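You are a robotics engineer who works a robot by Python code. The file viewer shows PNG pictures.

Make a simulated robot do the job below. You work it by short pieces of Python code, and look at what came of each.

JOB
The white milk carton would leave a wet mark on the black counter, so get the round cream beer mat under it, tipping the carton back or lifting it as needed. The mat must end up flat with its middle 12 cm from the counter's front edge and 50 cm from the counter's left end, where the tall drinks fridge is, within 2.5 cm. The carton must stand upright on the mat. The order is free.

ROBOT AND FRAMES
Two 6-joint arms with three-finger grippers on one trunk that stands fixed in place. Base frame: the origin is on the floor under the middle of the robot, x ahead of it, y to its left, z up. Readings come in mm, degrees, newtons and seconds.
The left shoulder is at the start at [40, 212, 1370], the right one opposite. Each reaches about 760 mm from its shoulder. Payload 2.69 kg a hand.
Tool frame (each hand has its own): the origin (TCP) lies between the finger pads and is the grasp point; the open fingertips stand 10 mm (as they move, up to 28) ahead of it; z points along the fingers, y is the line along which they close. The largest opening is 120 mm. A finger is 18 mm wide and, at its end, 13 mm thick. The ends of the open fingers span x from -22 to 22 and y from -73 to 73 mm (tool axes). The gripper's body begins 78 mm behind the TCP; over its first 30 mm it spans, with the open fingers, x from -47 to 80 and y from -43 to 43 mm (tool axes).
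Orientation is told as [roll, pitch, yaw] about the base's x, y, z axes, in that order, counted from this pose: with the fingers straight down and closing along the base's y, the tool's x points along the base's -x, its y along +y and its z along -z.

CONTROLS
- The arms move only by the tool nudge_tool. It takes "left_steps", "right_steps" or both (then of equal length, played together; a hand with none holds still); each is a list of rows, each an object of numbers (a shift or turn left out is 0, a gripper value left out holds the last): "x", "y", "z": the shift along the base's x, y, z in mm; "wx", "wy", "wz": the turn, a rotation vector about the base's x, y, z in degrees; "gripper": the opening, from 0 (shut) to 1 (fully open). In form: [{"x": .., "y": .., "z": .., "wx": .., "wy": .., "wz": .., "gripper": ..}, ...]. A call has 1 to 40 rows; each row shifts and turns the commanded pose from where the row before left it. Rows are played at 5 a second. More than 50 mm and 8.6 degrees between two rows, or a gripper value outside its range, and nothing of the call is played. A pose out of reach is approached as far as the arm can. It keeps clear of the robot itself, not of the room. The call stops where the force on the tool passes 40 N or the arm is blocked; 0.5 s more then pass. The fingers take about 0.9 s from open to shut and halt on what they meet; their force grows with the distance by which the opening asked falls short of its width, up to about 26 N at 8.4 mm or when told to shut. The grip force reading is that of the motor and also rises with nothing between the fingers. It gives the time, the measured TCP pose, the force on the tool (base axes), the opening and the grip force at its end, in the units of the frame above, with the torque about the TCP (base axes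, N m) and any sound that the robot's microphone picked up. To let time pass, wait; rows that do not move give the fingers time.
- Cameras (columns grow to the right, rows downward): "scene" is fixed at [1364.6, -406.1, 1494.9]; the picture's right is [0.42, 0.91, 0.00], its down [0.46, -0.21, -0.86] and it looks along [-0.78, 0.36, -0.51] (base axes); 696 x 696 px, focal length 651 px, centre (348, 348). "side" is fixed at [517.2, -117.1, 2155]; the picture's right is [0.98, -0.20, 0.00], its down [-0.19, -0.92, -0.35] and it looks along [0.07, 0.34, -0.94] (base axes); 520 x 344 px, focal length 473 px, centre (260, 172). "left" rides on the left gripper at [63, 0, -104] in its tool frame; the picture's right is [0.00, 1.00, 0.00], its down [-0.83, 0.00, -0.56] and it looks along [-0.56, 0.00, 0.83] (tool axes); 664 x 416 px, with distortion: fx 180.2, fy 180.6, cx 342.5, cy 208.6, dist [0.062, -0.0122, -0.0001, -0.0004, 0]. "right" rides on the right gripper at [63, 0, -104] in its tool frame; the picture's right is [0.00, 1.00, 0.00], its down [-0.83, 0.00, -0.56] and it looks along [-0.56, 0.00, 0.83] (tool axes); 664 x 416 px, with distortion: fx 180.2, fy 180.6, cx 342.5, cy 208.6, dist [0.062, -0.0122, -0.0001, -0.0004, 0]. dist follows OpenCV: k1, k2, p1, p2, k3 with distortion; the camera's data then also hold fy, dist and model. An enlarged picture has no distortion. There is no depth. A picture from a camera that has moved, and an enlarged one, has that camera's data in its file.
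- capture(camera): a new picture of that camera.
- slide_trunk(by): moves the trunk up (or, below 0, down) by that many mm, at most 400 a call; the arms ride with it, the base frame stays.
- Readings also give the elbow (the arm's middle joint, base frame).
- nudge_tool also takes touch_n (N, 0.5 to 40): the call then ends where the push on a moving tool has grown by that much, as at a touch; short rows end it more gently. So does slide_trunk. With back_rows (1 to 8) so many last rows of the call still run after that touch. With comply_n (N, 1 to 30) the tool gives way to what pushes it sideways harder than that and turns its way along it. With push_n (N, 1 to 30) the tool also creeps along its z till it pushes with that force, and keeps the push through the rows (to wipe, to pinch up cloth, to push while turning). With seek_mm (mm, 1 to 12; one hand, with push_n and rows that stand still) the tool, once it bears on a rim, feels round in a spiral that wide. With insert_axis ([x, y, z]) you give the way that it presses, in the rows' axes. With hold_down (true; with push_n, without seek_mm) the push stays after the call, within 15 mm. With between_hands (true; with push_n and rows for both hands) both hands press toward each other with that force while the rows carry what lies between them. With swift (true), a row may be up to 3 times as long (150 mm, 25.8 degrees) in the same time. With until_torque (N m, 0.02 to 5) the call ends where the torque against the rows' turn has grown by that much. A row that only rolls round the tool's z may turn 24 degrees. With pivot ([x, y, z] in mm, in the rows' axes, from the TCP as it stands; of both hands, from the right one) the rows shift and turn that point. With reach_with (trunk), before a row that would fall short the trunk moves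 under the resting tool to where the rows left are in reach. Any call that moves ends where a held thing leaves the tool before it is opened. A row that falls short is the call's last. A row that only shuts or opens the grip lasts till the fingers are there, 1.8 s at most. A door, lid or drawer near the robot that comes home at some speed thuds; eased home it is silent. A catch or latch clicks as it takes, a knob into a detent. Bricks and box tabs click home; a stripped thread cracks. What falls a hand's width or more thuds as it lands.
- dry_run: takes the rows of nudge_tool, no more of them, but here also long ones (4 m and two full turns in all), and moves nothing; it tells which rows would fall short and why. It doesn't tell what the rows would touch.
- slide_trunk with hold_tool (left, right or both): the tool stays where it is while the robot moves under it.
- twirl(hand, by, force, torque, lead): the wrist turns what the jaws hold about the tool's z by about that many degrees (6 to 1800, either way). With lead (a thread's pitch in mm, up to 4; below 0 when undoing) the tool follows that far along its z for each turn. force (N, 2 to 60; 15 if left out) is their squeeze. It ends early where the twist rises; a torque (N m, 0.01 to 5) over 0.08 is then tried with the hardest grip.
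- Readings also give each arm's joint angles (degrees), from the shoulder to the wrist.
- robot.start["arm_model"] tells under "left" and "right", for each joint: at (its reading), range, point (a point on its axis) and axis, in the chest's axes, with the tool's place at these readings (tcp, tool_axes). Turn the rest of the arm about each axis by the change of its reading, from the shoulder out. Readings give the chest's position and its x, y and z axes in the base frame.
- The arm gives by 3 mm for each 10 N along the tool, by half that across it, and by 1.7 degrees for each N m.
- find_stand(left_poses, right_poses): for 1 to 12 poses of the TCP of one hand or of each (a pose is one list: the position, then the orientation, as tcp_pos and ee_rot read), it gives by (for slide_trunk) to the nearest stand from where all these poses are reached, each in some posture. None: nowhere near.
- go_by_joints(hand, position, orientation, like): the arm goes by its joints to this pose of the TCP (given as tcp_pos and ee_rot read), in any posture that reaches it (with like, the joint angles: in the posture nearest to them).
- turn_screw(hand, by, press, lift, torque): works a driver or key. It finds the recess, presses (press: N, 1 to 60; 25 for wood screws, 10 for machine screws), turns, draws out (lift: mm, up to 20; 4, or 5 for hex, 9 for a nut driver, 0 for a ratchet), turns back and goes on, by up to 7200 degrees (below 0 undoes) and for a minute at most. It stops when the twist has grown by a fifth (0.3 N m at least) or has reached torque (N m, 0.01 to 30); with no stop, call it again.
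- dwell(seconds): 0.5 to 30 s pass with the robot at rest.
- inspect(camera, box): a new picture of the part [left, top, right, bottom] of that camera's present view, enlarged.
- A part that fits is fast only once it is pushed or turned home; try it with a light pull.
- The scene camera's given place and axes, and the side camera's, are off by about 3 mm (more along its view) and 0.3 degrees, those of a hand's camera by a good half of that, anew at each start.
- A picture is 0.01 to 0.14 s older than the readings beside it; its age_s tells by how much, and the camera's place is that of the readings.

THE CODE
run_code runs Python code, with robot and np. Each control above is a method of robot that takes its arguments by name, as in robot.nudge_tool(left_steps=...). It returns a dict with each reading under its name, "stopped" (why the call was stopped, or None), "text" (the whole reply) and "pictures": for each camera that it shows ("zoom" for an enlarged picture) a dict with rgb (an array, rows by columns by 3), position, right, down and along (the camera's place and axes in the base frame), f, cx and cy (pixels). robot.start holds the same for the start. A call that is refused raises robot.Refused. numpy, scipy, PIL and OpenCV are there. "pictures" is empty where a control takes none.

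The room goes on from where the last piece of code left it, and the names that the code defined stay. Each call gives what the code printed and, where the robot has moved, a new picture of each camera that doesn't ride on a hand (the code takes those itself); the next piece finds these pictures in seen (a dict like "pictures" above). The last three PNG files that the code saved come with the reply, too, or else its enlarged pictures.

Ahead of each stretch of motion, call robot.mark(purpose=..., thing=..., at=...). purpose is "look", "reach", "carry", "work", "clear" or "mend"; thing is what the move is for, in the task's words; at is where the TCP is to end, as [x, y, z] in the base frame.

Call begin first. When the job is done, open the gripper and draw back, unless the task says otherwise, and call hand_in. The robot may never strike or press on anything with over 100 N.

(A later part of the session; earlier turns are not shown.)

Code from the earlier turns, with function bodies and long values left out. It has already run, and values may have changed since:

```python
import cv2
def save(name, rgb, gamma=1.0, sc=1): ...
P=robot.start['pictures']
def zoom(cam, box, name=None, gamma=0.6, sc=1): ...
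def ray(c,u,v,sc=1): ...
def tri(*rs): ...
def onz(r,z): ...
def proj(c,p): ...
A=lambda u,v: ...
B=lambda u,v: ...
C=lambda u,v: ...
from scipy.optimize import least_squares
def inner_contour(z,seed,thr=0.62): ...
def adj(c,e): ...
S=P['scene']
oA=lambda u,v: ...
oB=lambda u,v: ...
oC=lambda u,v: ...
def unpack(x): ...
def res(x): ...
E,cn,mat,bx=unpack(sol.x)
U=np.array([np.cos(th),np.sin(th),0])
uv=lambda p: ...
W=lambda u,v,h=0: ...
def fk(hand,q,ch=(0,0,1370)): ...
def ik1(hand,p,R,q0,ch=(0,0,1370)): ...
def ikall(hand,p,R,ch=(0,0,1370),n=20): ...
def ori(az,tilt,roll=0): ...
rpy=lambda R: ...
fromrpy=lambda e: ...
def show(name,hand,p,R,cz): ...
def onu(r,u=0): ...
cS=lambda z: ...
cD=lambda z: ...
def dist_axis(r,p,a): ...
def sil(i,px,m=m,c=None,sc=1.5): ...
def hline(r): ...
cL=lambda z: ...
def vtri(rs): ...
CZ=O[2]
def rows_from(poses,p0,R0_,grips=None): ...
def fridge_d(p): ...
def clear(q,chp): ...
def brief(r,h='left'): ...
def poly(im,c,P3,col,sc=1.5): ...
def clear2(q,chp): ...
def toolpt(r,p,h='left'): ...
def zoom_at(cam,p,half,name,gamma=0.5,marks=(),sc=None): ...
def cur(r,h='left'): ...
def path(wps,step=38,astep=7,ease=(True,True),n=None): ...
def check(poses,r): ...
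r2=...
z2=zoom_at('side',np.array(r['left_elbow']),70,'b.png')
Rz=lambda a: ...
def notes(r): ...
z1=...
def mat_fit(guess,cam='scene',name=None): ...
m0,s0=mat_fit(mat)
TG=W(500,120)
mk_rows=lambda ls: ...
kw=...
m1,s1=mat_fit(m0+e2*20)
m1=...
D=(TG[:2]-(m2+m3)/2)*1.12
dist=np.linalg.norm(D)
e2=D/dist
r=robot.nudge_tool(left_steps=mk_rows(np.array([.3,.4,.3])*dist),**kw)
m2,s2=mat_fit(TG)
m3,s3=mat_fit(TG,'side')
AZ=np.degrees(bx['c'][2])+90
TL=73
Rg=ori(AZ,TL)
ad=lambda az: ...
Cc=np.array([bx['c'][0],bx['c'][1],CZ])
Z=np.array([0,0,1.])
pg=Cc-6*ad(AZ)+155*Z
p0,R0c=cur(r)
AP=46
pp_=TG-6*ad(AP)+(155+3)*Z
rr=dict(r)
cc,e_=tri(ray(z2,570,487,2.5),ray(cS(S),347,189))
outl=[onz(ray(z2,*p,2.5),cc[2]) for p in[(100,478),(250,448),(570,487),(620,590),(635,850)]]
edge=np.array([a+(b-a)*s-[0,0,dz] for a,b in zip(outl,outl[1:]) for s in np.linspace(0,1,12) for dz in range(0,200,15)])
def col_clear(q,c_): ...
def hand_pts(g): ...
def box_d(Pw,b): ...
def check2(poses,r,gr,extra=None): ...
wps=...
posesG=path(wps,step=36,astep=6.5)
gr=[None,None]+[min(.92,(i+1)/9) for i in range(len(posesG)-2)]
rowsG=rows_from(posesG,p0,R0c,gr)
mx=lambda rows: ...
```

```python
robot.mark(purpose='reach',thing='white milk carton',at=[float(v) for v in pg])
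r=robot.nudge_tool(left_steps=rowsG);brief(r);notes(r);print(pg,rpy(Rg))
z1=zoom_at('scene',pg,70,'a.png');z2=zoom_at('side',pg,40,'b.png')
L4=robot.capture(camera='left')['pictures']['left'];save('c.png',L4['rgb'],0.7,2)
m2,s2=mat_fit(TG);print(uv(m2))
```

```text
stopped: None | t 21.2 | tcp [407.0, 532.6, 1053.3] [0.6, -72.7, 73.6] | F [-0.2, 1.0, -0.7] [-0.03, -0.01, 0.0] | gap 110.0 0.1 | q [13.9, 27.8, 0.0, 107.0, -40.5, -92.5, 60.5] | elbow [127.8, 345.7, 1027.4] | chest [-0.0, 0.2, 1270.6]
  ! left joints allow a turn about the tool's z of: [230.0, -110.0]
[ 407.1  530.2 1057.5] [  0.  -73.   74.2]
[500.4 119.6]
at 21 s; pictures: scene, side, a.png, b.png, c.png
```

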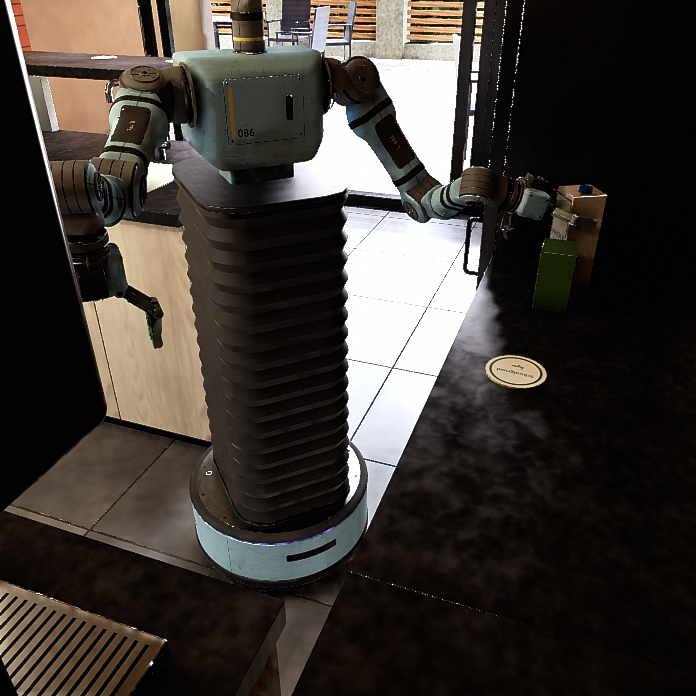

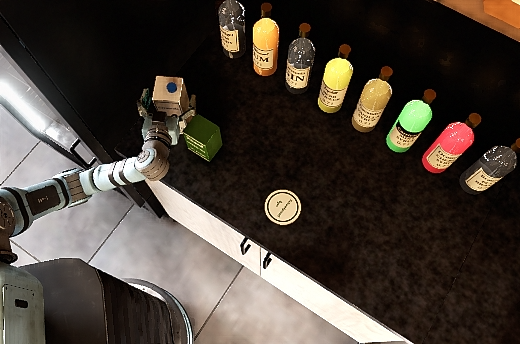

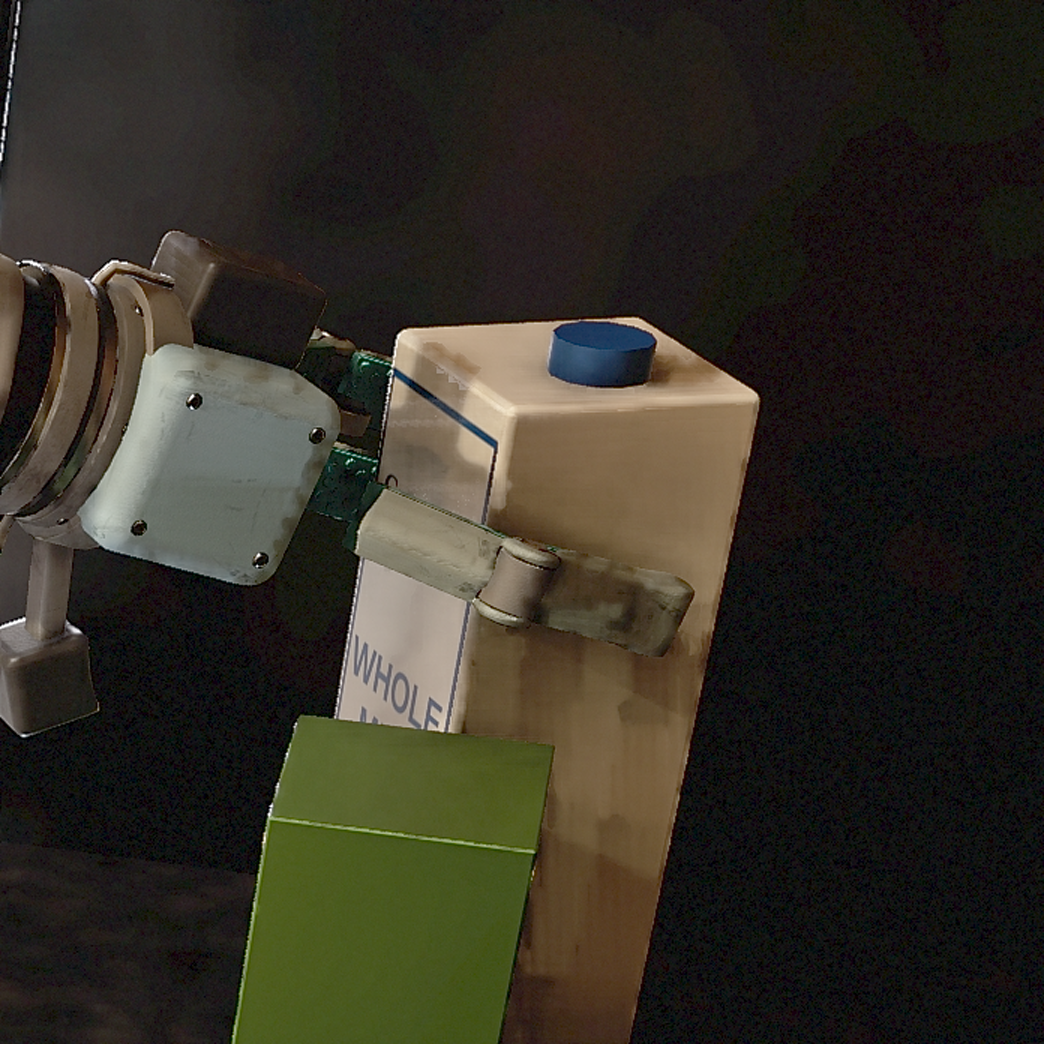

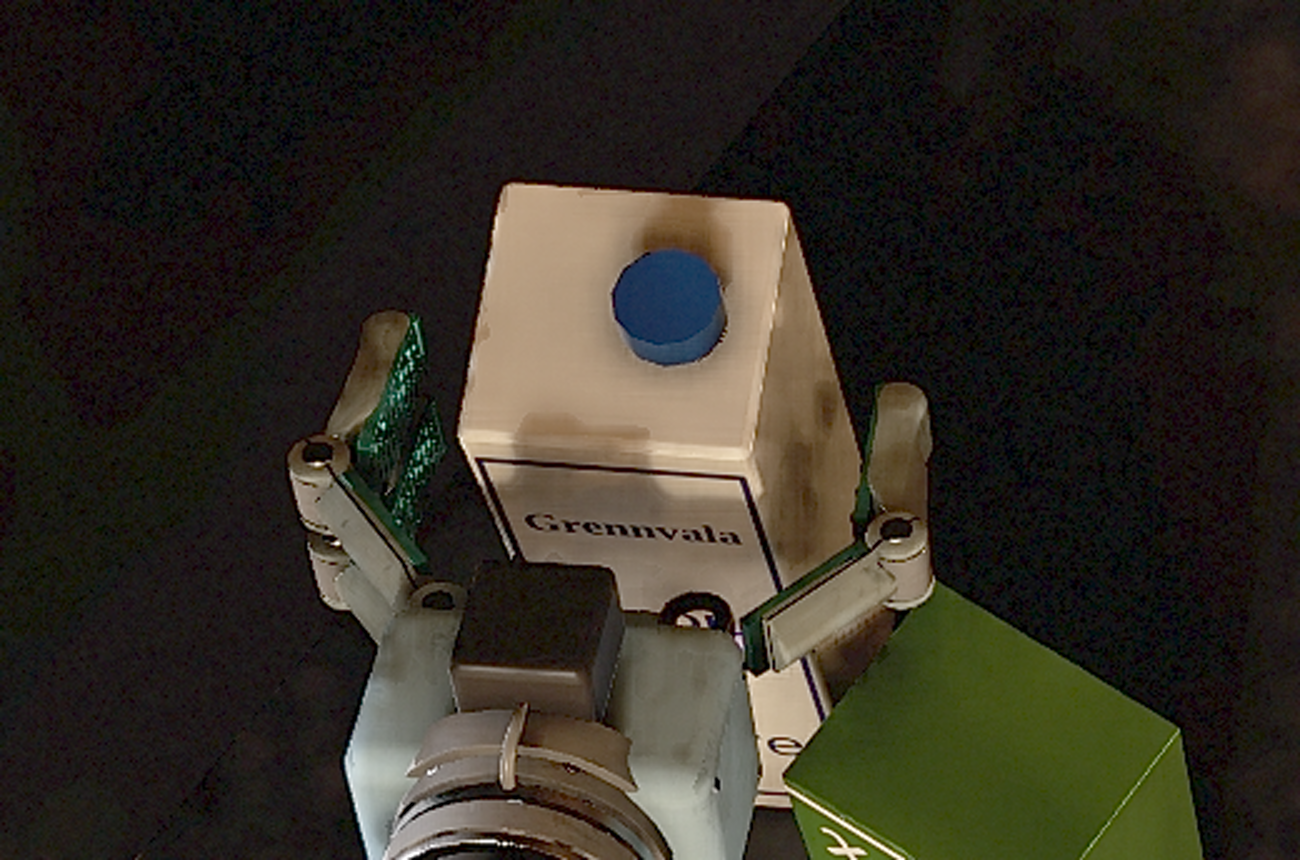

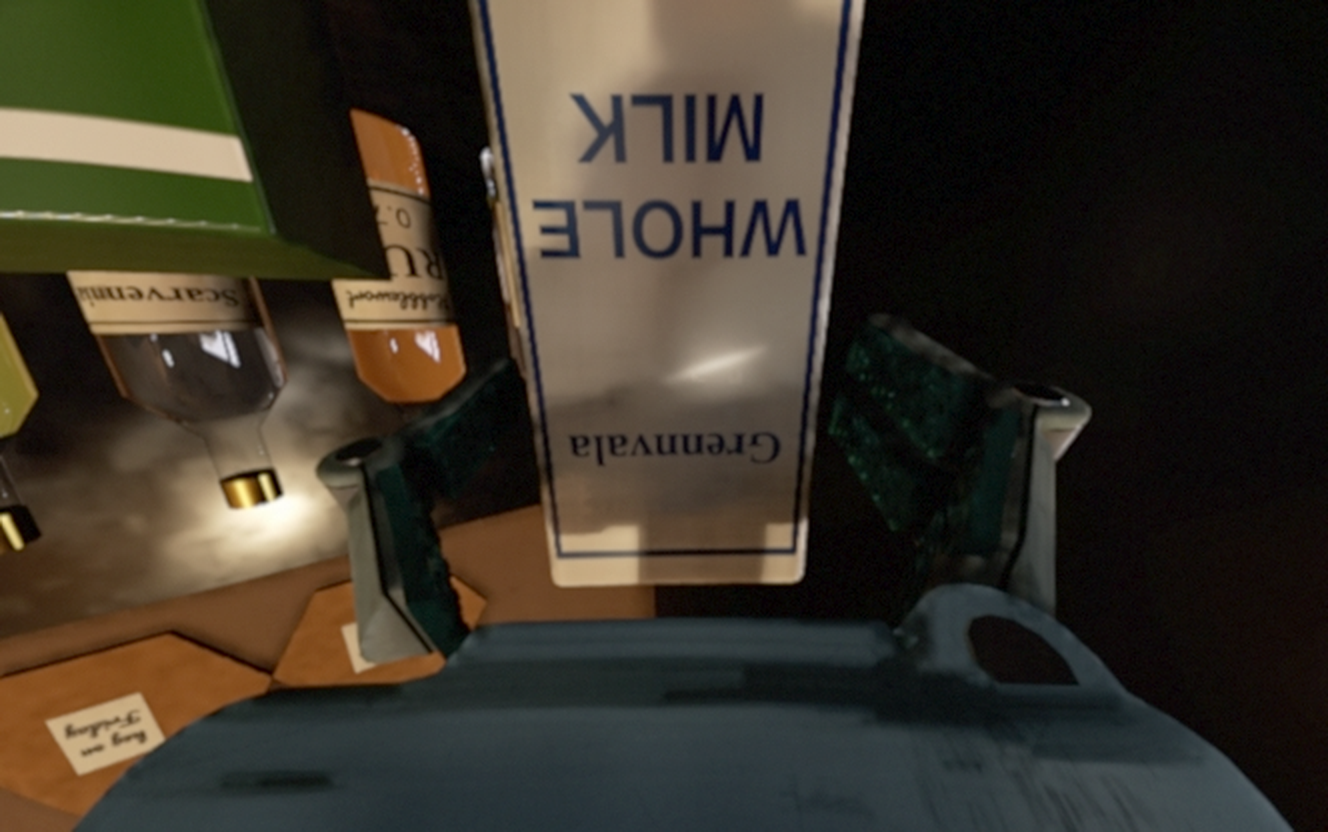

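```python
sh=-1.5*Rg[:,1]
r=robot.nudge_tool(left_steps=[{'x':float(sh[0]),'y':float(sh[1]),'gripper':0.75},{'gripper':0.45},{}]);brief(r);notes(r);rG=r
z2=zoom_at('side',pg,40,'b.png')
L5=robot.capture(camera='left')['pictures']['left'];save('c.png',L5['rgb'],0.7,2)
p0,R0c=cur(r)
Cb=R0c.T@(Cc-p0);print('carton base in tool',Cb)
cpts=np.array([R0c.T@(Cc+Rz(AZ)@np.array([a,b,h])-p0) for a in(-34.5,0,34.5) for b in(-34.5,0,34.5) for h in(0,60,120,199)])
MC=np.array([m2[0],m2[1],CZ+2.7])
def at(base,turn): R=Rz(turn)@R0c;return (base-R@Cb,R)
for turn in (-28,-50):
    wps=[(p0,R0c),at(Cc+[-3,0,60],0),at(Cc+[-2,-8,128],-2),at(W(215,140,150),turn*.45),at(W(345,125,135),turn*.85),at(MC+[-12,12,48],turn),at(MC+14*Z,turn)]
    ps=path(wps,step=33);print(turn);check2(ps,r,[.575]*len(ps),cpts)
```

```text
stopped: None | t 22.2 | tcp [408.5, 529.8, 1053.5] [0.6, -72.8, 73.6] | F [0.1, 0.1, -0.2] [0.07, -0.06, -0.12] | gap 70.0 25.8 | q [14.4, 27.4, 0.0, 106.6, -40.8, -92.4, 60.1] | elbow [130.2, 342.4, 1025.3] | chest [-0.0, 0.1, 1270.6]
  ! left joints allow a turn about the tool's z of: [230.0, -110.0]
carton base in tool [142.5   0.9  50.4]
-28
[112.7 164.9] 161 [ 14.9  27.9 107.9 -93.5] 0.0 col 94 fridge 108 green 23 carton -34 low 10
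[111.8 164. ] 181 [ 16.7  29.2 110.4 -96.5] 0.0 col 98 fridge 101 green 24 carton -33 low 30
[111.1 163.3] 210 [  20.    30.8  113.2 -100.3] 0.0 col 102 fridge 94 green 25 carton -32 low 59
[112.6 162.1] 247 [  24.9   32.2  116.  -104.4] 0.0 col 107 fridge 90 green 23 carton -32 low 96
[116.5 158.9] 276 [  29.4   32.7  118.4 -107.5] 0.0 col 110 fridge 93 green 21 carton -27 low 125
[130.3 153.6] 288 [  31.7   29.9  119.9 -107.7] 0.0 col 106 fridge 109 green 19 carton -19 low 137
[163.  145.8] 296 [  35.    22.3  120.2 -105.2] 0.0 col 95 fridge 152 green 26 carton -30 low 145
[201.3 137.8] 300 [  37.5   13.8  119.2 -101.2] 0.0 col 81 fridge 199 green 31 carton 3 low 149
[233.9 132. ] 301 [ 38.8   7.3 117.5 -97.2] 0.0 col 66 fridge 233 green 31 carton 33 low 150
[265.9 127.4] 298 [ 39.5   1.8 115.2 -93.1] 0.0 col 52 fridge 260 green 29 carton 66 low 147
[298.  123.6] 295 [ 40.   -3.1 112.1 -88.9] 0.0 col 37 fridge 283 green 25 carton 100 low 144
[329.3 120.6] 289 [ 40.6  -7.3 108.  -84.9] 0.0 col 23 fridge 302 green 41 carton 133 low 138
[359.1 118.3] 283 [ 41.5 -10.8 102.7 -81.2] 0.0 col 11 fridge 318 green 68 carton 164 low 132
[389.5 116.5] 272 [ 42.3 -13.8  96.3 -77.5] 0.0 col 0 fridge 331 green 97 carton 194 low 121
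[419.7 115.2] 256 [ 43.2 -16.   88.8 -74. ] 0.0 col -8 fridge 341 green 128 carton 220 low 105
[447.7 114.4] 237 [ 44.3 -17.4  80.3 -70.8] 0.0 col -12 fridge 348 green 157 carton 246 low 86
[471.9 113.9] 216 [ 45.9 -18.2  71.  -68.1] 0.0 col -11 fridge 352 green 181 carton 270 low 65
[488.9 113.7] 196 [ 47.5 -18.5  62.4 -66.3] 0.0 col -7 fridge 355 green 194 carton 286 low 45
[498.2 113.7] 177 [ 48.6 -18.5  55.6 -64.9] 0.0 col -3 fridge 355 green 199 carton 295 low 26
[501.9 113.7] 168 [ 49.2 -18.4  52.2 -64.2] 0.0 col -1 fridge 355 green 201 carton 298 low 17
-50
[112.7 164.9] 161 [ 14.9  27.9 107.9 -93.5] 0.0 col 94 fridge 108 green 23 carton -34 low 10
[111.8 164. ] 181 [ 16.7  29.2 110.4 -96.5] 0.0 col 98 fridge 101 green 24 carton -33 low 30
[111.1 163.3] 210 [  19.9   30.8  113.2 -100.2] 0.0 col 102 fridge 94 green 25 carton -32 low 59
[112.6 162.1] 246 [  24.9   32.2  116.  -104.4] 0.0 col 107 fridge 91 green 23 carton -32 low 95
[116.4 159. ] 276 [  29.3   32.6  118.3 -107.4] 0.0 col 110 fridge 93 green 21 carton -27 low 125
[129.9 153.7] 288 [  31.    31.1  120.8 -107.8] 0.0 col 108 fridge 102 green 19 carton -18 low 137
[162.3 145.6] 296 [  32.7   26.7  123.7 -106.1] 0.0 col 101 fridge 127 green 26 carton -27 low 145
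[200.3 137.5] 300 [  34.1   21.3  125.6 -103.3] 0.0 col 92 fridge 156 green 31 carton 9 low 149
[232.7 131.5] 301 [  34.8   16.8  125.9 -100.3] 0.0 col 84 fridge 180 green 31 carton 40 low 150
[264.6 126.9] 298 [ 35.1  12.9 125.3 -96.8] 0.0 col 75 fridge 201 green 29 carton 75 low 147
[296.7 123.2] 295 [ 35.2   9.3 123.7 -92.9] 0.0 col 67 fridge 220 green 26 carton 108 low 143
[327.8 120.2] 289 [ 35.5   5.4 121.  -88.7] 0.0 col 57 fridge 240 green 43 carton 140 low 138
[357.5 117.9] 283 [ 36.    1.1 117.2 -84.1] 0.0 col 45 fridge 261 green 66 carton 167 low 132
[387.8 116.2] 272 [ 36.1  -2.9 112.4 -78.7] 0.0 col 33 fridge 280 green 93 carton 189 low 121
[417.8 115. ] 256 [ 36.   -6.3 106.7 -72.7] 0.0 col 21 fridge 294 green 122 carton 212 low 105
[445.7 114.2] 237 [ 35.8  -8.9 100.3 -66.5] 0.0 col 12 fridge 306 green 150 carton 234 low 86
[469.7 113.7] 216 [ 35.8 -10.8  93.6 -60.7] 0.0 col 5 fridge 314 green 173 carton 255 low 65
[486.7 113.5] 196 [ 35.8 -12.   87.5 -55.9] 0.0 col 0 fridge 320 green 181 carton 271 low 45
[495.9 113.5] 177 [ 35.5 -12.5  83.1 -52.3] 0.0 col -2 fridge 321 green 184 carton 280 low 26
[499.5 113.5] 168 [ 35.3 -12.6  80.9 -50.6] 0.0 col -3 fridge 322 green 185 carton 284 low 17
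at 22 s; pictures: scene, side, b.png, c.png
```

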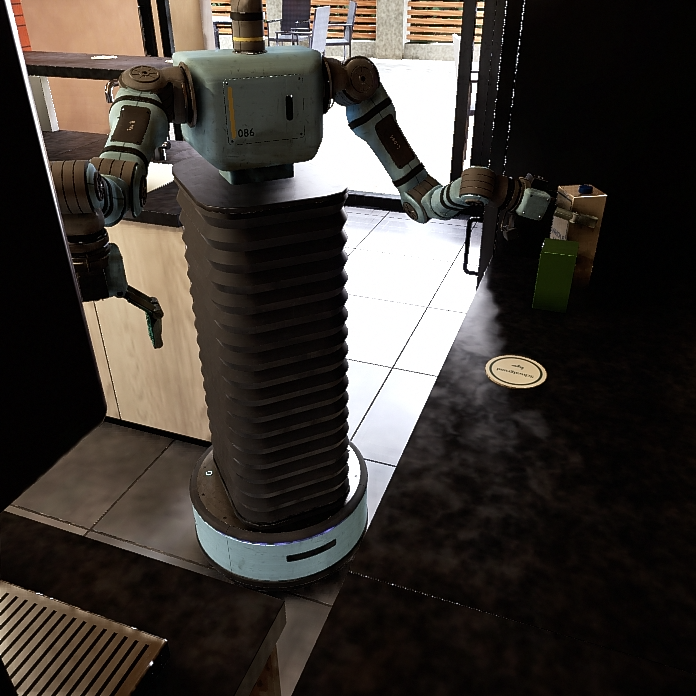

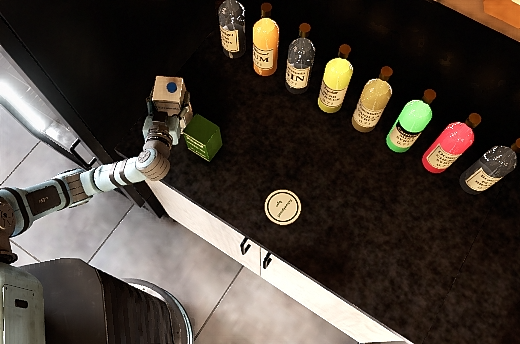

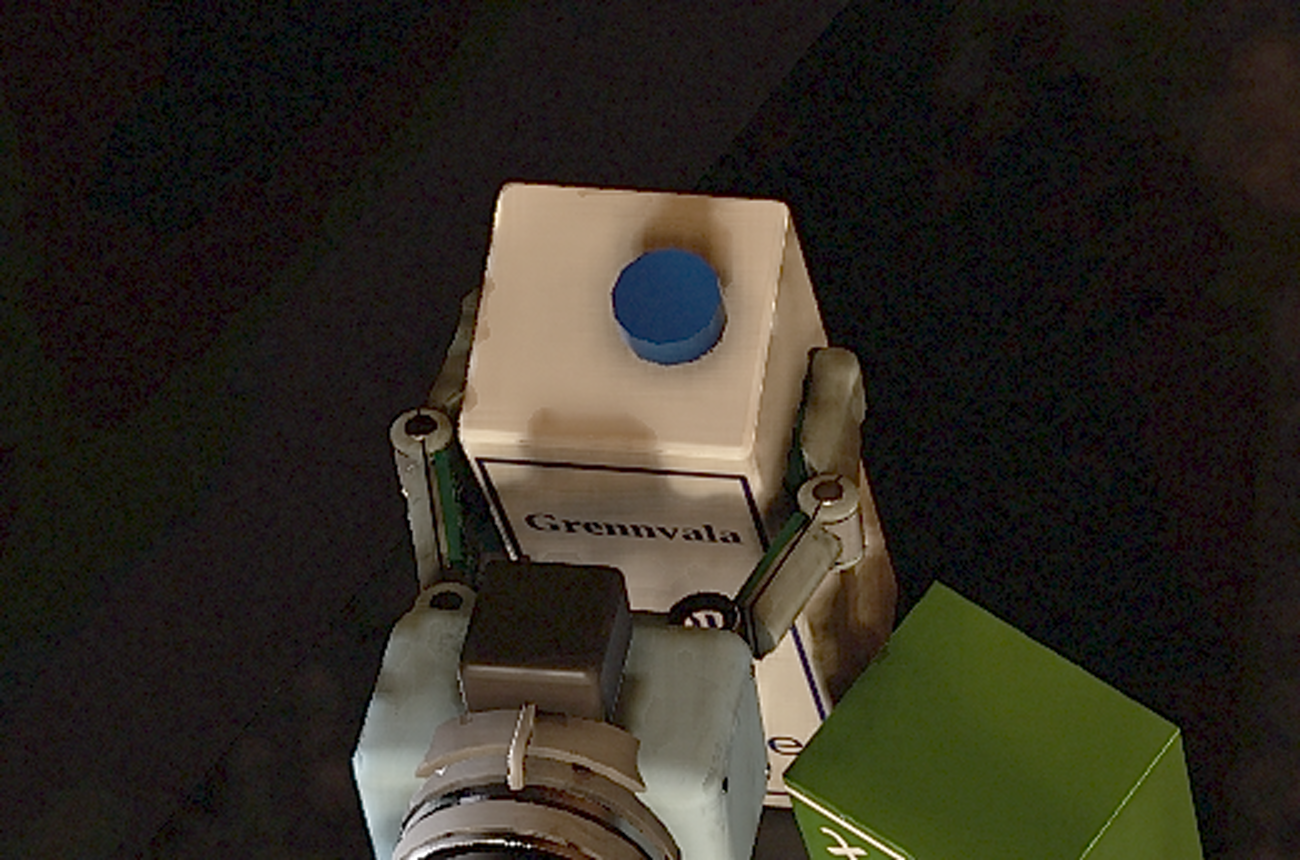

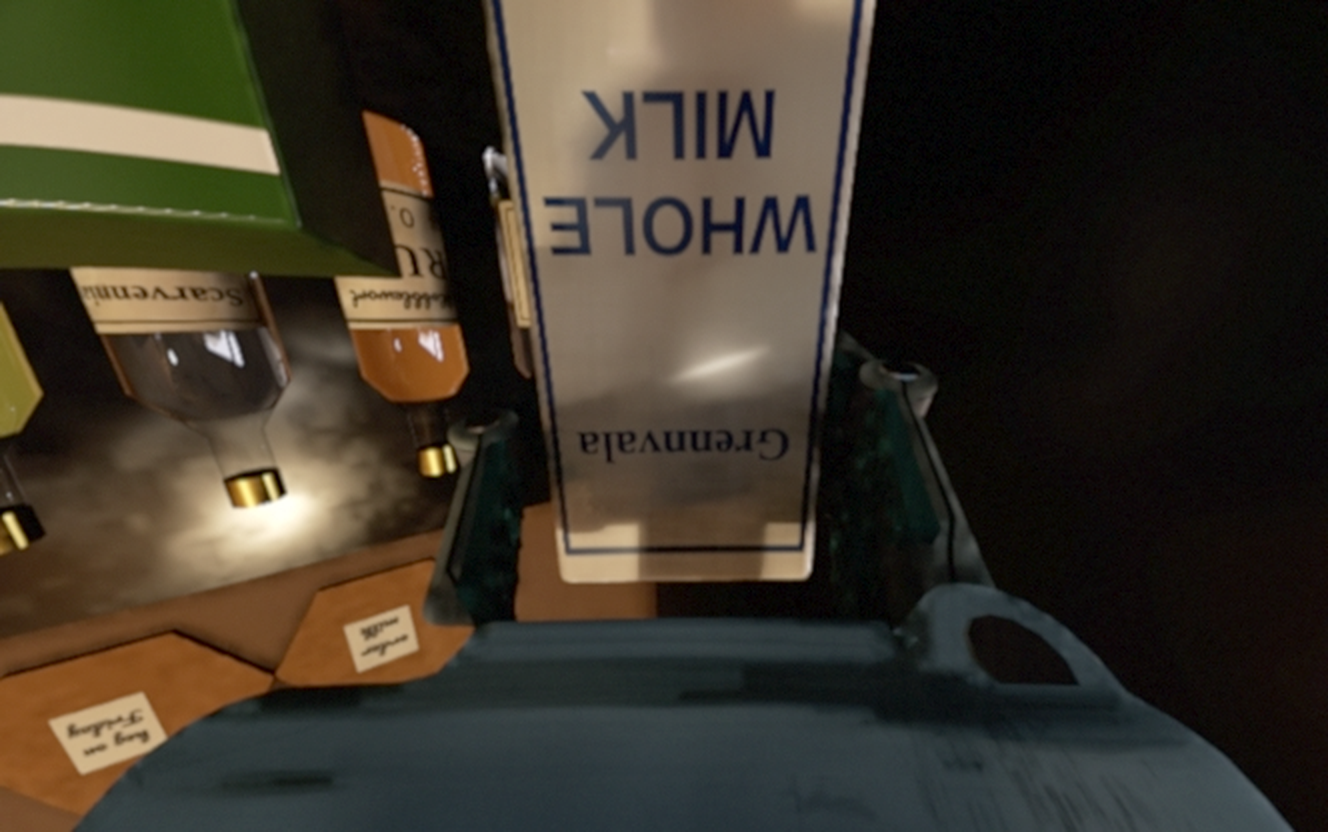

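```python
turn=-66
def slip(Lr):
    a=cv2.cvtColor(L5['rgb'],cv2.COLOR_RGB2GRAY).astype(np.float32);b=cv2.cvtColor(Lr['rgb'],cv2.COLOR_RGB2GRAY).astype(np.float32)
    hp=lambda x:x/(cv2.GaussianBlur(x,(0,0),6)+5)
    t=hp(a)[38:135,272:412];s=cv2.matchTemplate(hp(b),t,cv2.TM_CCOEFF_NORMED);_,mxv,_,loc=cv2.minMaxLoc(s);return loc[0]-272,loc[1]-38,round(mxv,2)
top=at(Cc+[-2,-8,143],-2)
ps1=path([(p0,R0c),at(Cc+[-3,0,60],0),top],step=33)
ps2=path([top,at(W(215,140,156),turn*.4),at(W(345,125,140),turn*.8),at(MC+[-12,12,50],turn),at(MC+16*Z,turn)],step=33,astep=6.5)
check2(ps1+ps2,r,[.575]*40,cpts)
rows1=rows_from(ps1,p0,R0c);rows2=rows_from(ps2,*top);print(mx(rows1+rows2))
d=robot.dry_run(left_steps=rows1+rows2)['text'];print(d)
if 'every row' in d and mx(rows1+rows2)[1]<8.5:
    robot.mark(purpose='carry',thing='white milk carton',at=[float(v) for v in at(MC,turn)[0]])
    r=robot.nudge_tool(left_steps=rows1);brief(r);notes(r)
    L6=robot.capture(camera='left')['pictures']['left'];sl=slip(L6);print('slip px',sl,'base',toolpt(r,Cb)-Cc)
    if r['stopped'] is None and abs(sl[0])<6 and abs(sl[1])<8 and sl[2]>.5 and toolpt(r,Cb)[2]-CZ>131:
        r=robot.nudge_tool(left_steps=rows2);brief(r);notes(r)
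        L6=robot.capture(camera='left')['pictures']['left'];print('slip px',slip(L6),'base vs mat',toolpt(r,Cb)-MC)
    save('c.png',L6['rgb'],0.7,2)
    z1=zoom_at('scene',toolpt(r,Cb)+80*Z,100,'a.png',marks=[toolpt(r,c_) for c_ in cpts[[0,3,8,11,24,27,32,35]]])
```

```text
[112.8 165. ] 160 [ 14.9  27.8 107.8 -93.4] 0.0 col 94 fridge 108 green 23 carton -34 low 9
[111.8 164. ] 180 [ 16.6  29.1 110.3 -96.3] 0.0 col 98 fridge 102 green 24 carton -33 low 29
[111.1 163.3] 207 [ 19.6  30.7 113.  -99.9] 0.0 col 102 fridge 95 green 25 carton -32 low 56
[111.9 162.6] 238 [  23.7   32.   115.3 -103.5] 0.0 col 106 fridge 91 green 24 carton -32 low 87
[114.  160.7] 265 [  27.7   32.6  117.3 -106.4] 0.0 col 109 fridge 91 green 22 carton -30 low 114
[116.2 159. ] 285 [  30.9   32.8  118.5 -108.3] 0.0 col 111 fridge 94 green 25 carton -28 low 134
[117.3 158.2] 294 [  32.5   32.8  118.9 -109.1] 0.0 col 112 fridge 96 green 31 carton -26 low 143
[124.2 156.1] 296 [  32.6   32.1  120.1 -108.9] 0.0 col 111 fridge 99 green 29 carton -21 low 145
[139.5 151.6] 300 [  32.9   30.7  122.4 -108.3] 0.0 col 109 fridge 107 green 30 carton -20 low 149
[161.5 145.9] 303 [  33.4   28.6  124.9 -107.2] 0.0 col 105 fridge 118 green 34 carton -26 low 152
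[187.  140.1] 306 [  33.8   26.2  126.9 -105.6] 0.0 col 101 fridge 131 green 36 carton -2 low 155
[213.4 134.7] 307 [  34.2   23.7  128.1 -103.7] 0.0 col 97 fridge 144 green 37 carton 24 low 156
[241.5 129.9] 306 [  34.3   21.6  128.6 -101.1] 0.0 col 93 fridge 155 green 36 carton 53 low 155
[271.5 125.9] 303 [ 34.1  19.9 128.2 -97.8] 0.0 col 89 fridge 164 green 34 carton 83 low 152
[302.2 122.6] 299 [ 34.   18.  126.7 -93.8] 0.0 col 85 fridge 173 green 32 carton 115 low 148
[332.  119.9] 294 [ 34.2  15.4 124.2 -89.6] 0.0 col 80 fridge 187 green 43 carton 141 low 142
[360.4 117.8] 287 [ 34.6  11.8 120.8 -85.4] 0.0 col 72 fridge 206 green 65 carton 165 low 136
[389.7 116.3] 275 [ 34.5   8.4 116.6 -80.1] 0.0 col 63 fridge 224 green 91 carton 185 low 124
[418.7 115.2] 258 [ 34.1   5.2 111.7 -74. ] 0.0 col 54 fridge 240 green 120 carton 205 low 107
[445.6 114.6] 239 [ 33.6   2.4 106.1 -67.6] 0.0 col 46 fridge 253 green 146 carton 223 low 88
[468.9 114.2] 218 [ 33.3  -0.2 100.3 -61.3] 0.0 col 38 fridge 265 green 162 carton 236 low 67
[485.3 114. ] 197 [ 32.9  -2.2  95.1 -55.7] 0.0 col 31 fridge 274 green 169 carton 248 low 46
[494.3 114. ] 179 [ 32.2  -3.2  91.3 -51.3] 0.0 col 27 fridge 279 green 167 carton 256 low 28
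[497.9 114. ] 170 [ 31.9  -3.6  89.4 -49.2] 0.0 col 25 fridge 280 green 166 carton 259 low 19
(np.float64(33.24839597756377), np.float64(6.943850128131733))
every row is in reach
stopped: stopped in row 7 (left hand): the held thing left the tool; the commanded pose is now the measured one | t 24.0 | tcp [407.2, 523.0, 1196.4] [1.5, -72.6, 70.6] | F [0.1, 0.4, -0.3] [0.01, 0.04, 0.01] | gap 54.1 0.0 | q [32.7, 33.2, 0.0, 119.0, -34.5, -109.4, 37.0] | elbow [195.4, 373.1, 1078.5] | chest [0.5, 1.1, 1269.9]
  ! left joints allow a turn about the tool's z of: [210.0, -130.0]
  ! heard: thud
  ! stopped in row 7 (left hand): the held thing left the tool; the commanded pose is now the measured one
slip px (-225, 15, 0.15) base [ -1.9  -7.1 142.9]
at 25 s; pictures: scene, side, c.png, a.png
```

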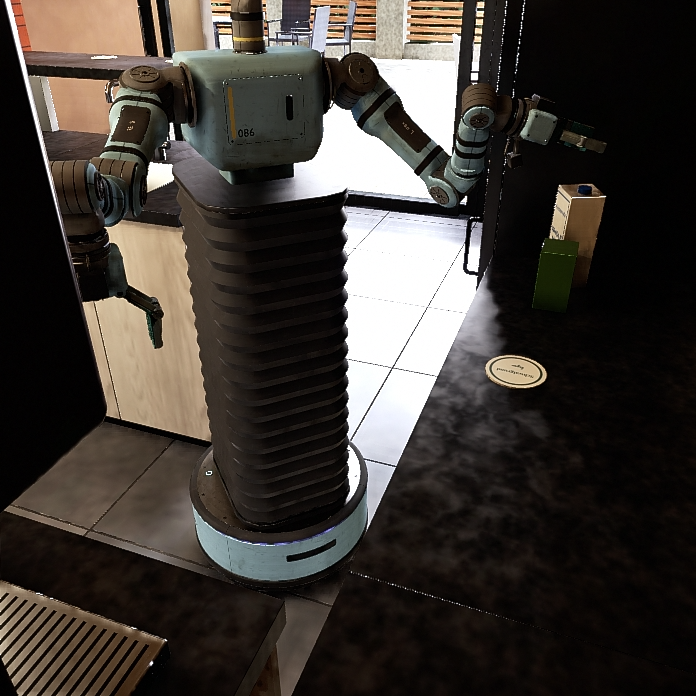

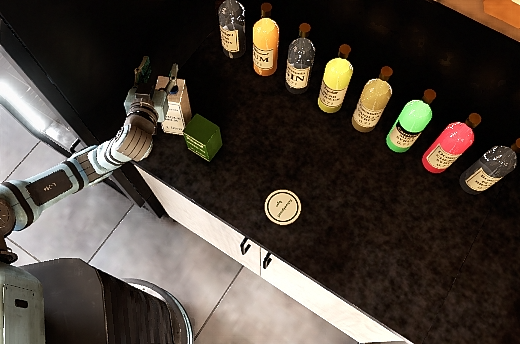

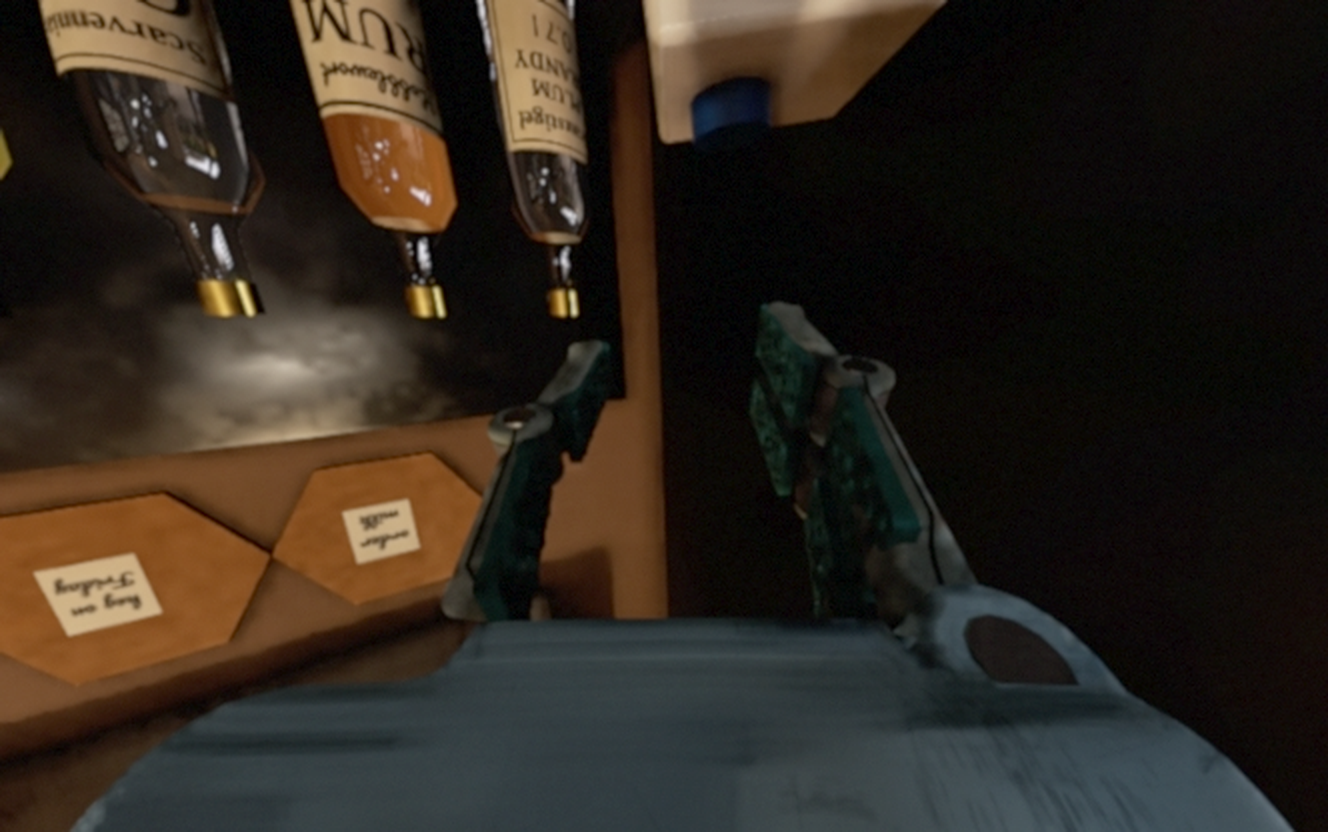

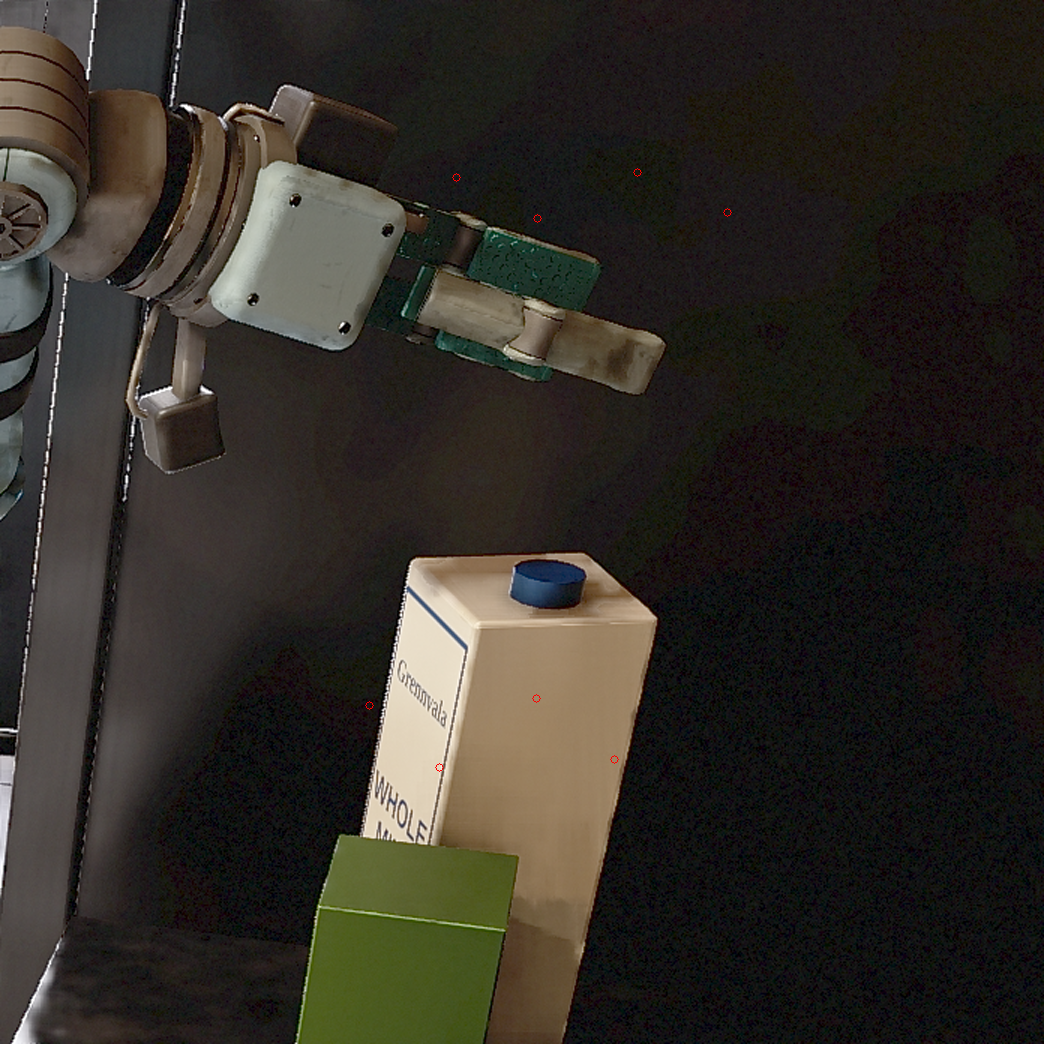

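```python
Zn1=zoom('scene',[480,165,640,325],'a.png',0.5,1.5)
Zn2=zoom('side',[100,65,250,175],'b.png',0.5,2.5)
print(r['text'])
```

```text
clock: 24.0
left_tcp_pos: [407.2, 523.0, 1196.4]
left_ee_rot: [1.5, -72.6, 70.6]
left_wrist_force: [0.1, 0.4, -0.3]
left_wrist_torque: [0.01, 0.04, 0.01]
left_finger_gap: 54.1
left_finger_force: 0.0
left_joint angles: [32.7, 33.2, 0.0, 119.0, -34.5, -109.4, 37.0]
left_elbow: [195.4, 373.1, 1078.5]
right_tcp_pos: [521.3, -386.9, 1036.9]
right_ee_rot: [0.0, 0.1, 0.0]
right_wrist_force: [0.0, 0.3, 0.1]
right_wrist_torque: [-0.02, 0.03, 0.03]
right_finger_gap: 120.0
right_finger_force: 0.2
right_joint angles: [66.5, 21.5, 0.0, 46.0, 9.2, -113.7, -16.1]
right_elbow: [301.1, -318.5, 1186.0]
left joints allow a turn about the tool's z of: [210.0, -130.0]
trunk travel left (down, up): [-397.0, 100.0]
chest position: [0.5, 1.1, 1269.9]
chest axes: [[1.0, 0.0, -0.0006], [0.0, 1.0, -0.0006], [0.0006, 0.0006, 1.0]]
heard: thud
stopped in row 7 (left hand): the held thing left the tool; the commanded pose is now the measured one
at 25 s; pictures: a.png, b.png
```

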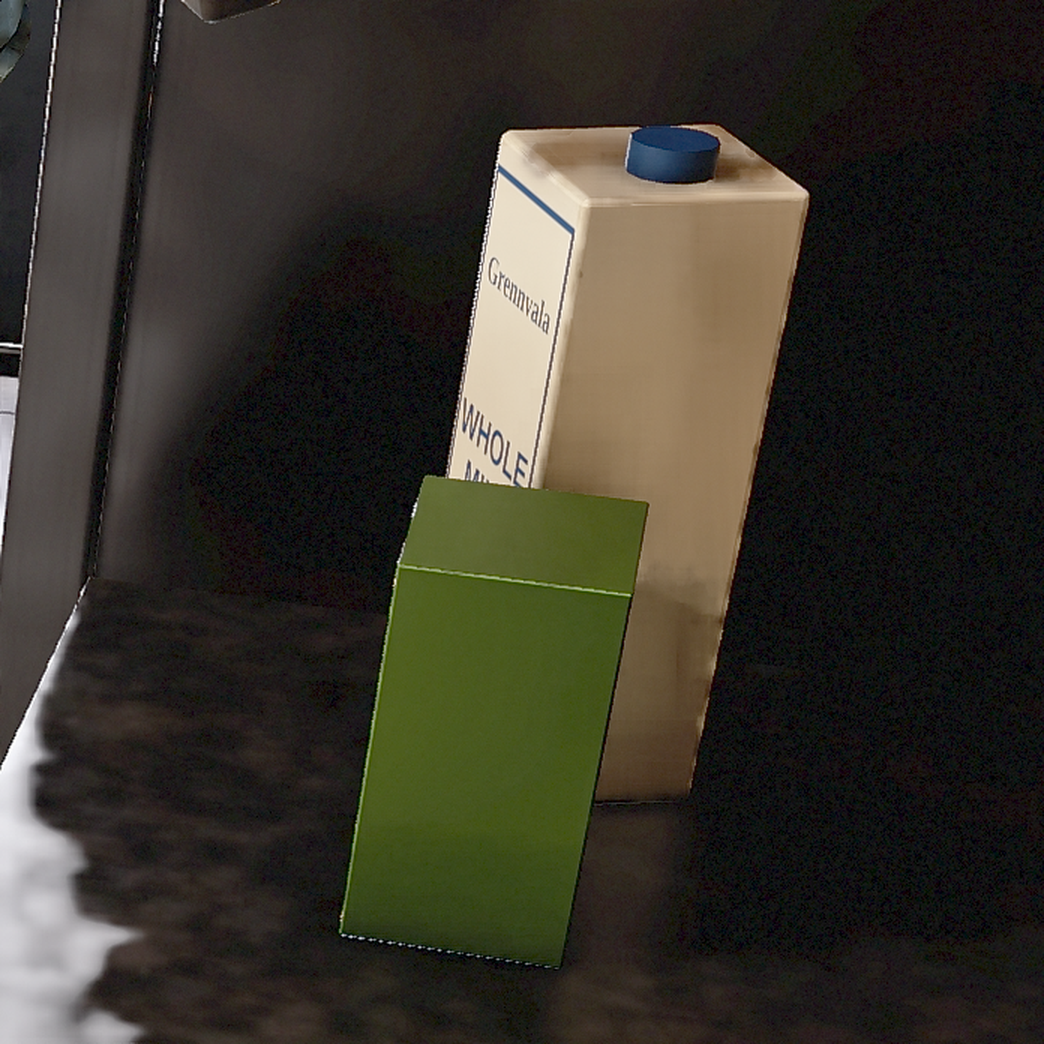

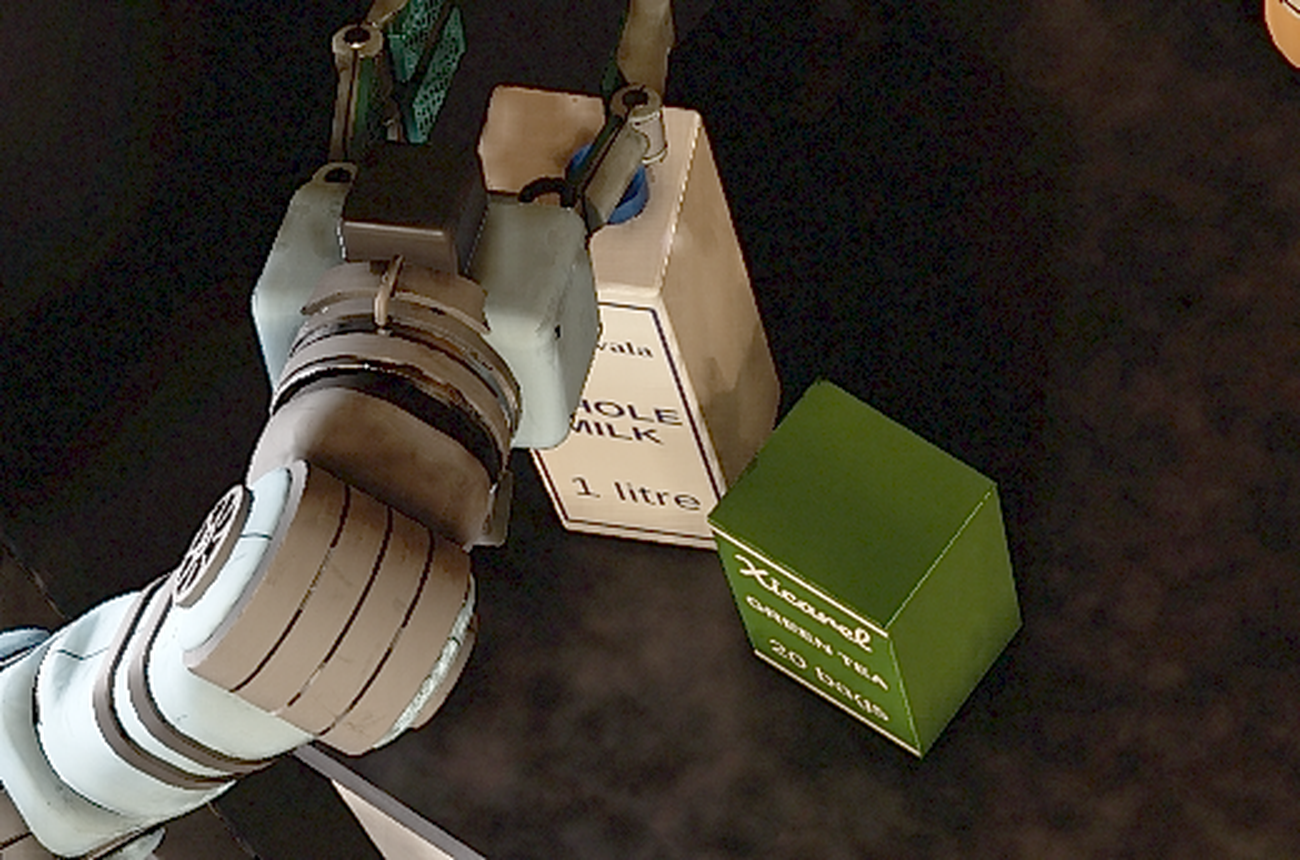

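```python
def fit_carton(obs,x0,z0=None):
    z0=CZ if z0 is None else z0
    def f(x):
        o=[]
        for (sx,sy,t),rr in obs:
            p=np.array([x[0],x[1],z0])+Rz(x[2])@np.array([sx*34.6,sy*34.6,t*199.4]);o+=list(np.cross(p-rr[0],rr[1]))
        return o
    s=least_squares(f,x0);return s.x,np.abs(s.fun).max()
A=lambda u,v:ray(cS(Zn1),u,v,1.5);B=lambda u,v:ray(cD(Zn2),u,v,2.5)
cx_,er=fit_carton([((-1,-1,1),A(501,131)),((1,-1,1),A(583,203)),((1,1,1),A(809,192)),((-1,1,1),A(716,124)),((1,1,0),A(689,799)),((-1,1,1),B(495,85)),((1,1,1),B(700,111)),((1,-1,1),B(660,291)),((-1,-1,0),B(565,531))],[405,532,-19]);print(cx_,er)
Cc=np.array([cx_[0],cx_[1],CZ]);AZ=cx_[2]+90;bx['c'][:3]=[cx_[0],cx_[1],np.radians(cx_[2])]
Rg=ori(AZ,TL);pg=Cc-1*ad(AZ)+144*Z-0.9*Rg[:,1]
p0,R0c=cur(r)
ps=path([(p0,R0c),(pg+95*Z,Rg),(pg,Rg)],step=30);gr=[.7,.85]+[.85]*(len(ps)-2)
check2(ps,r,gr);rows=rows_from(ps,p0,R0c,gr)
d=robot.dry_run(left_steps=rows)['text'];print(d)
if 'every row' in d and er<4:
    robot.mark(purpose='mend',thing='white milk carton',at=[float(v) for v in pg])
    r=robot.nudge_tool(left_steps=rows);brief(r);notes(r)
    if r['stopped'] is None and np.linalg.norm(cur(r)[0]-pg)<5:
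        r=robot.nudge_tool(left_steps=[{'gripper':0.65},{'gripper':0},{},{}]);brief(r);notes(r);rG=r
        L5=robot.capture(camera='left')['pictures']['left'];ZL5=zoom('left',[240,130,440,310],'b.png',0.6,2)
        robot.mark(purpose='carry',thing='white milk carton',at=[float(v) for v in MC+147*Z])
        r=robot.nudge_tool(left_steps=[{'z':2},{'z':2},{'z':3},{'z':3},{'z':2},{},{},{}]);brief(r);notes(r)
        L6=robot.capture(camera='left')['pictures']['left'];print(slip(L6));ZL6=zoom('left',[240,130,440,310],'c.png',0.6,2)
        Zn3=zoom('scene',[480,165,640,325],'a.png',0.5,1.5)
```

```text
[403.2 535.3 -19.4] 0.9012993400289133
[115.1 160.8] 286 [  30.8   33.8  119.  -108.6] 0.0 col 113 fridge 88 green 119 carton 61 low 227
[110.9 163. ] 269 [  26.8   35.6  119.1 -106.9] 0.0 col 114 fridge 75 green 103 carton 47 low 210
[107.1 164.9] 246 [  22.    36.8  118.5 -104.2] 0.0 col 114 fridge 66 green 82 carton 26 low 186
[106.9 165.1] 220 [  18.    35.7  117.  -100.9] 0.0 col 111 fridge 70 green 63 carton 15 low 160
[106.9 165.1] 193 [ 14.6  34.1 114.9 -97.3] 0.0 col 107 fridge 78 green 49 carton 15 low 134
[106.9 165.1] 169 [ 12.   32.5 112.5 -93.9] 0.0 col 104 fridge 86 green 45 carton 15 low 110
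[106.9 165.1] 152 [ 10.4  31.2 110.4 -91.3] 0.0 col 101 fridge 93 green 29 carton 15 low 92
[106.9 165.1] 144 [  9.7  30.6 109.4 -90.1] 0.0 col 100 fridge 96 green 22 carton 15 low 84
every row is in reach
stopped: None | t 27.4 | tcp [402.6, 533.2, 1046.9] [-0.4, -73.1, 71.0] | F [-0.1, -0.8, -0.6] [-0.02, 0.02, 0.01] | gap 102.1 0.0 | q [9.7, 30.7, 0.0, 109.7, -37.0, -90.3, 62.6] | elbow [111.1, 363.7, 1026.7] | chest [0.2, 0.1, 1269.7]
  ! left joints allow a turn about the tool's z of: [230.0, -110.0]
stopped: None | t 28.7 | tcp [402.7, 532.1, 1047.7] [0.0, -72.9, 70.8] | F [1.6, -0.3, 1.9] [-0.13, -0.03, -0.13] | gap 69.7 26.2 | q [9.8, 30.8, 0.0, 109.7, -36.8, -90.4, 62.4] | elbow [109.4, 361.2, 1027.0] | chest [0.7, -0.1, 1269.7]
  ! left joints allow a turn about the tool's z of: [230.0, -110.0]
stopped: None | t 31.1 | tcp [404.0, 533.6, 1060.6] [0.1, -72.8, 70.5] | F [0.8, -0.6, -9.6] [-0.06, -0.01, -0.03] | gap 69.7 26.0 | q [10.7, 31.8, 0.0, 111.8, -35.6, -92.7, 60.6] | elbow [114.4, 366.0, 1031.8] | chest [1.2, 1.9, 1270.3]
  ! left joints allow a turn about the tool's z of: [230.0, -110.0]
(0, 0, 0.99)
at 31 s; pictures: scene, side, b.png, c.png, a.png
```

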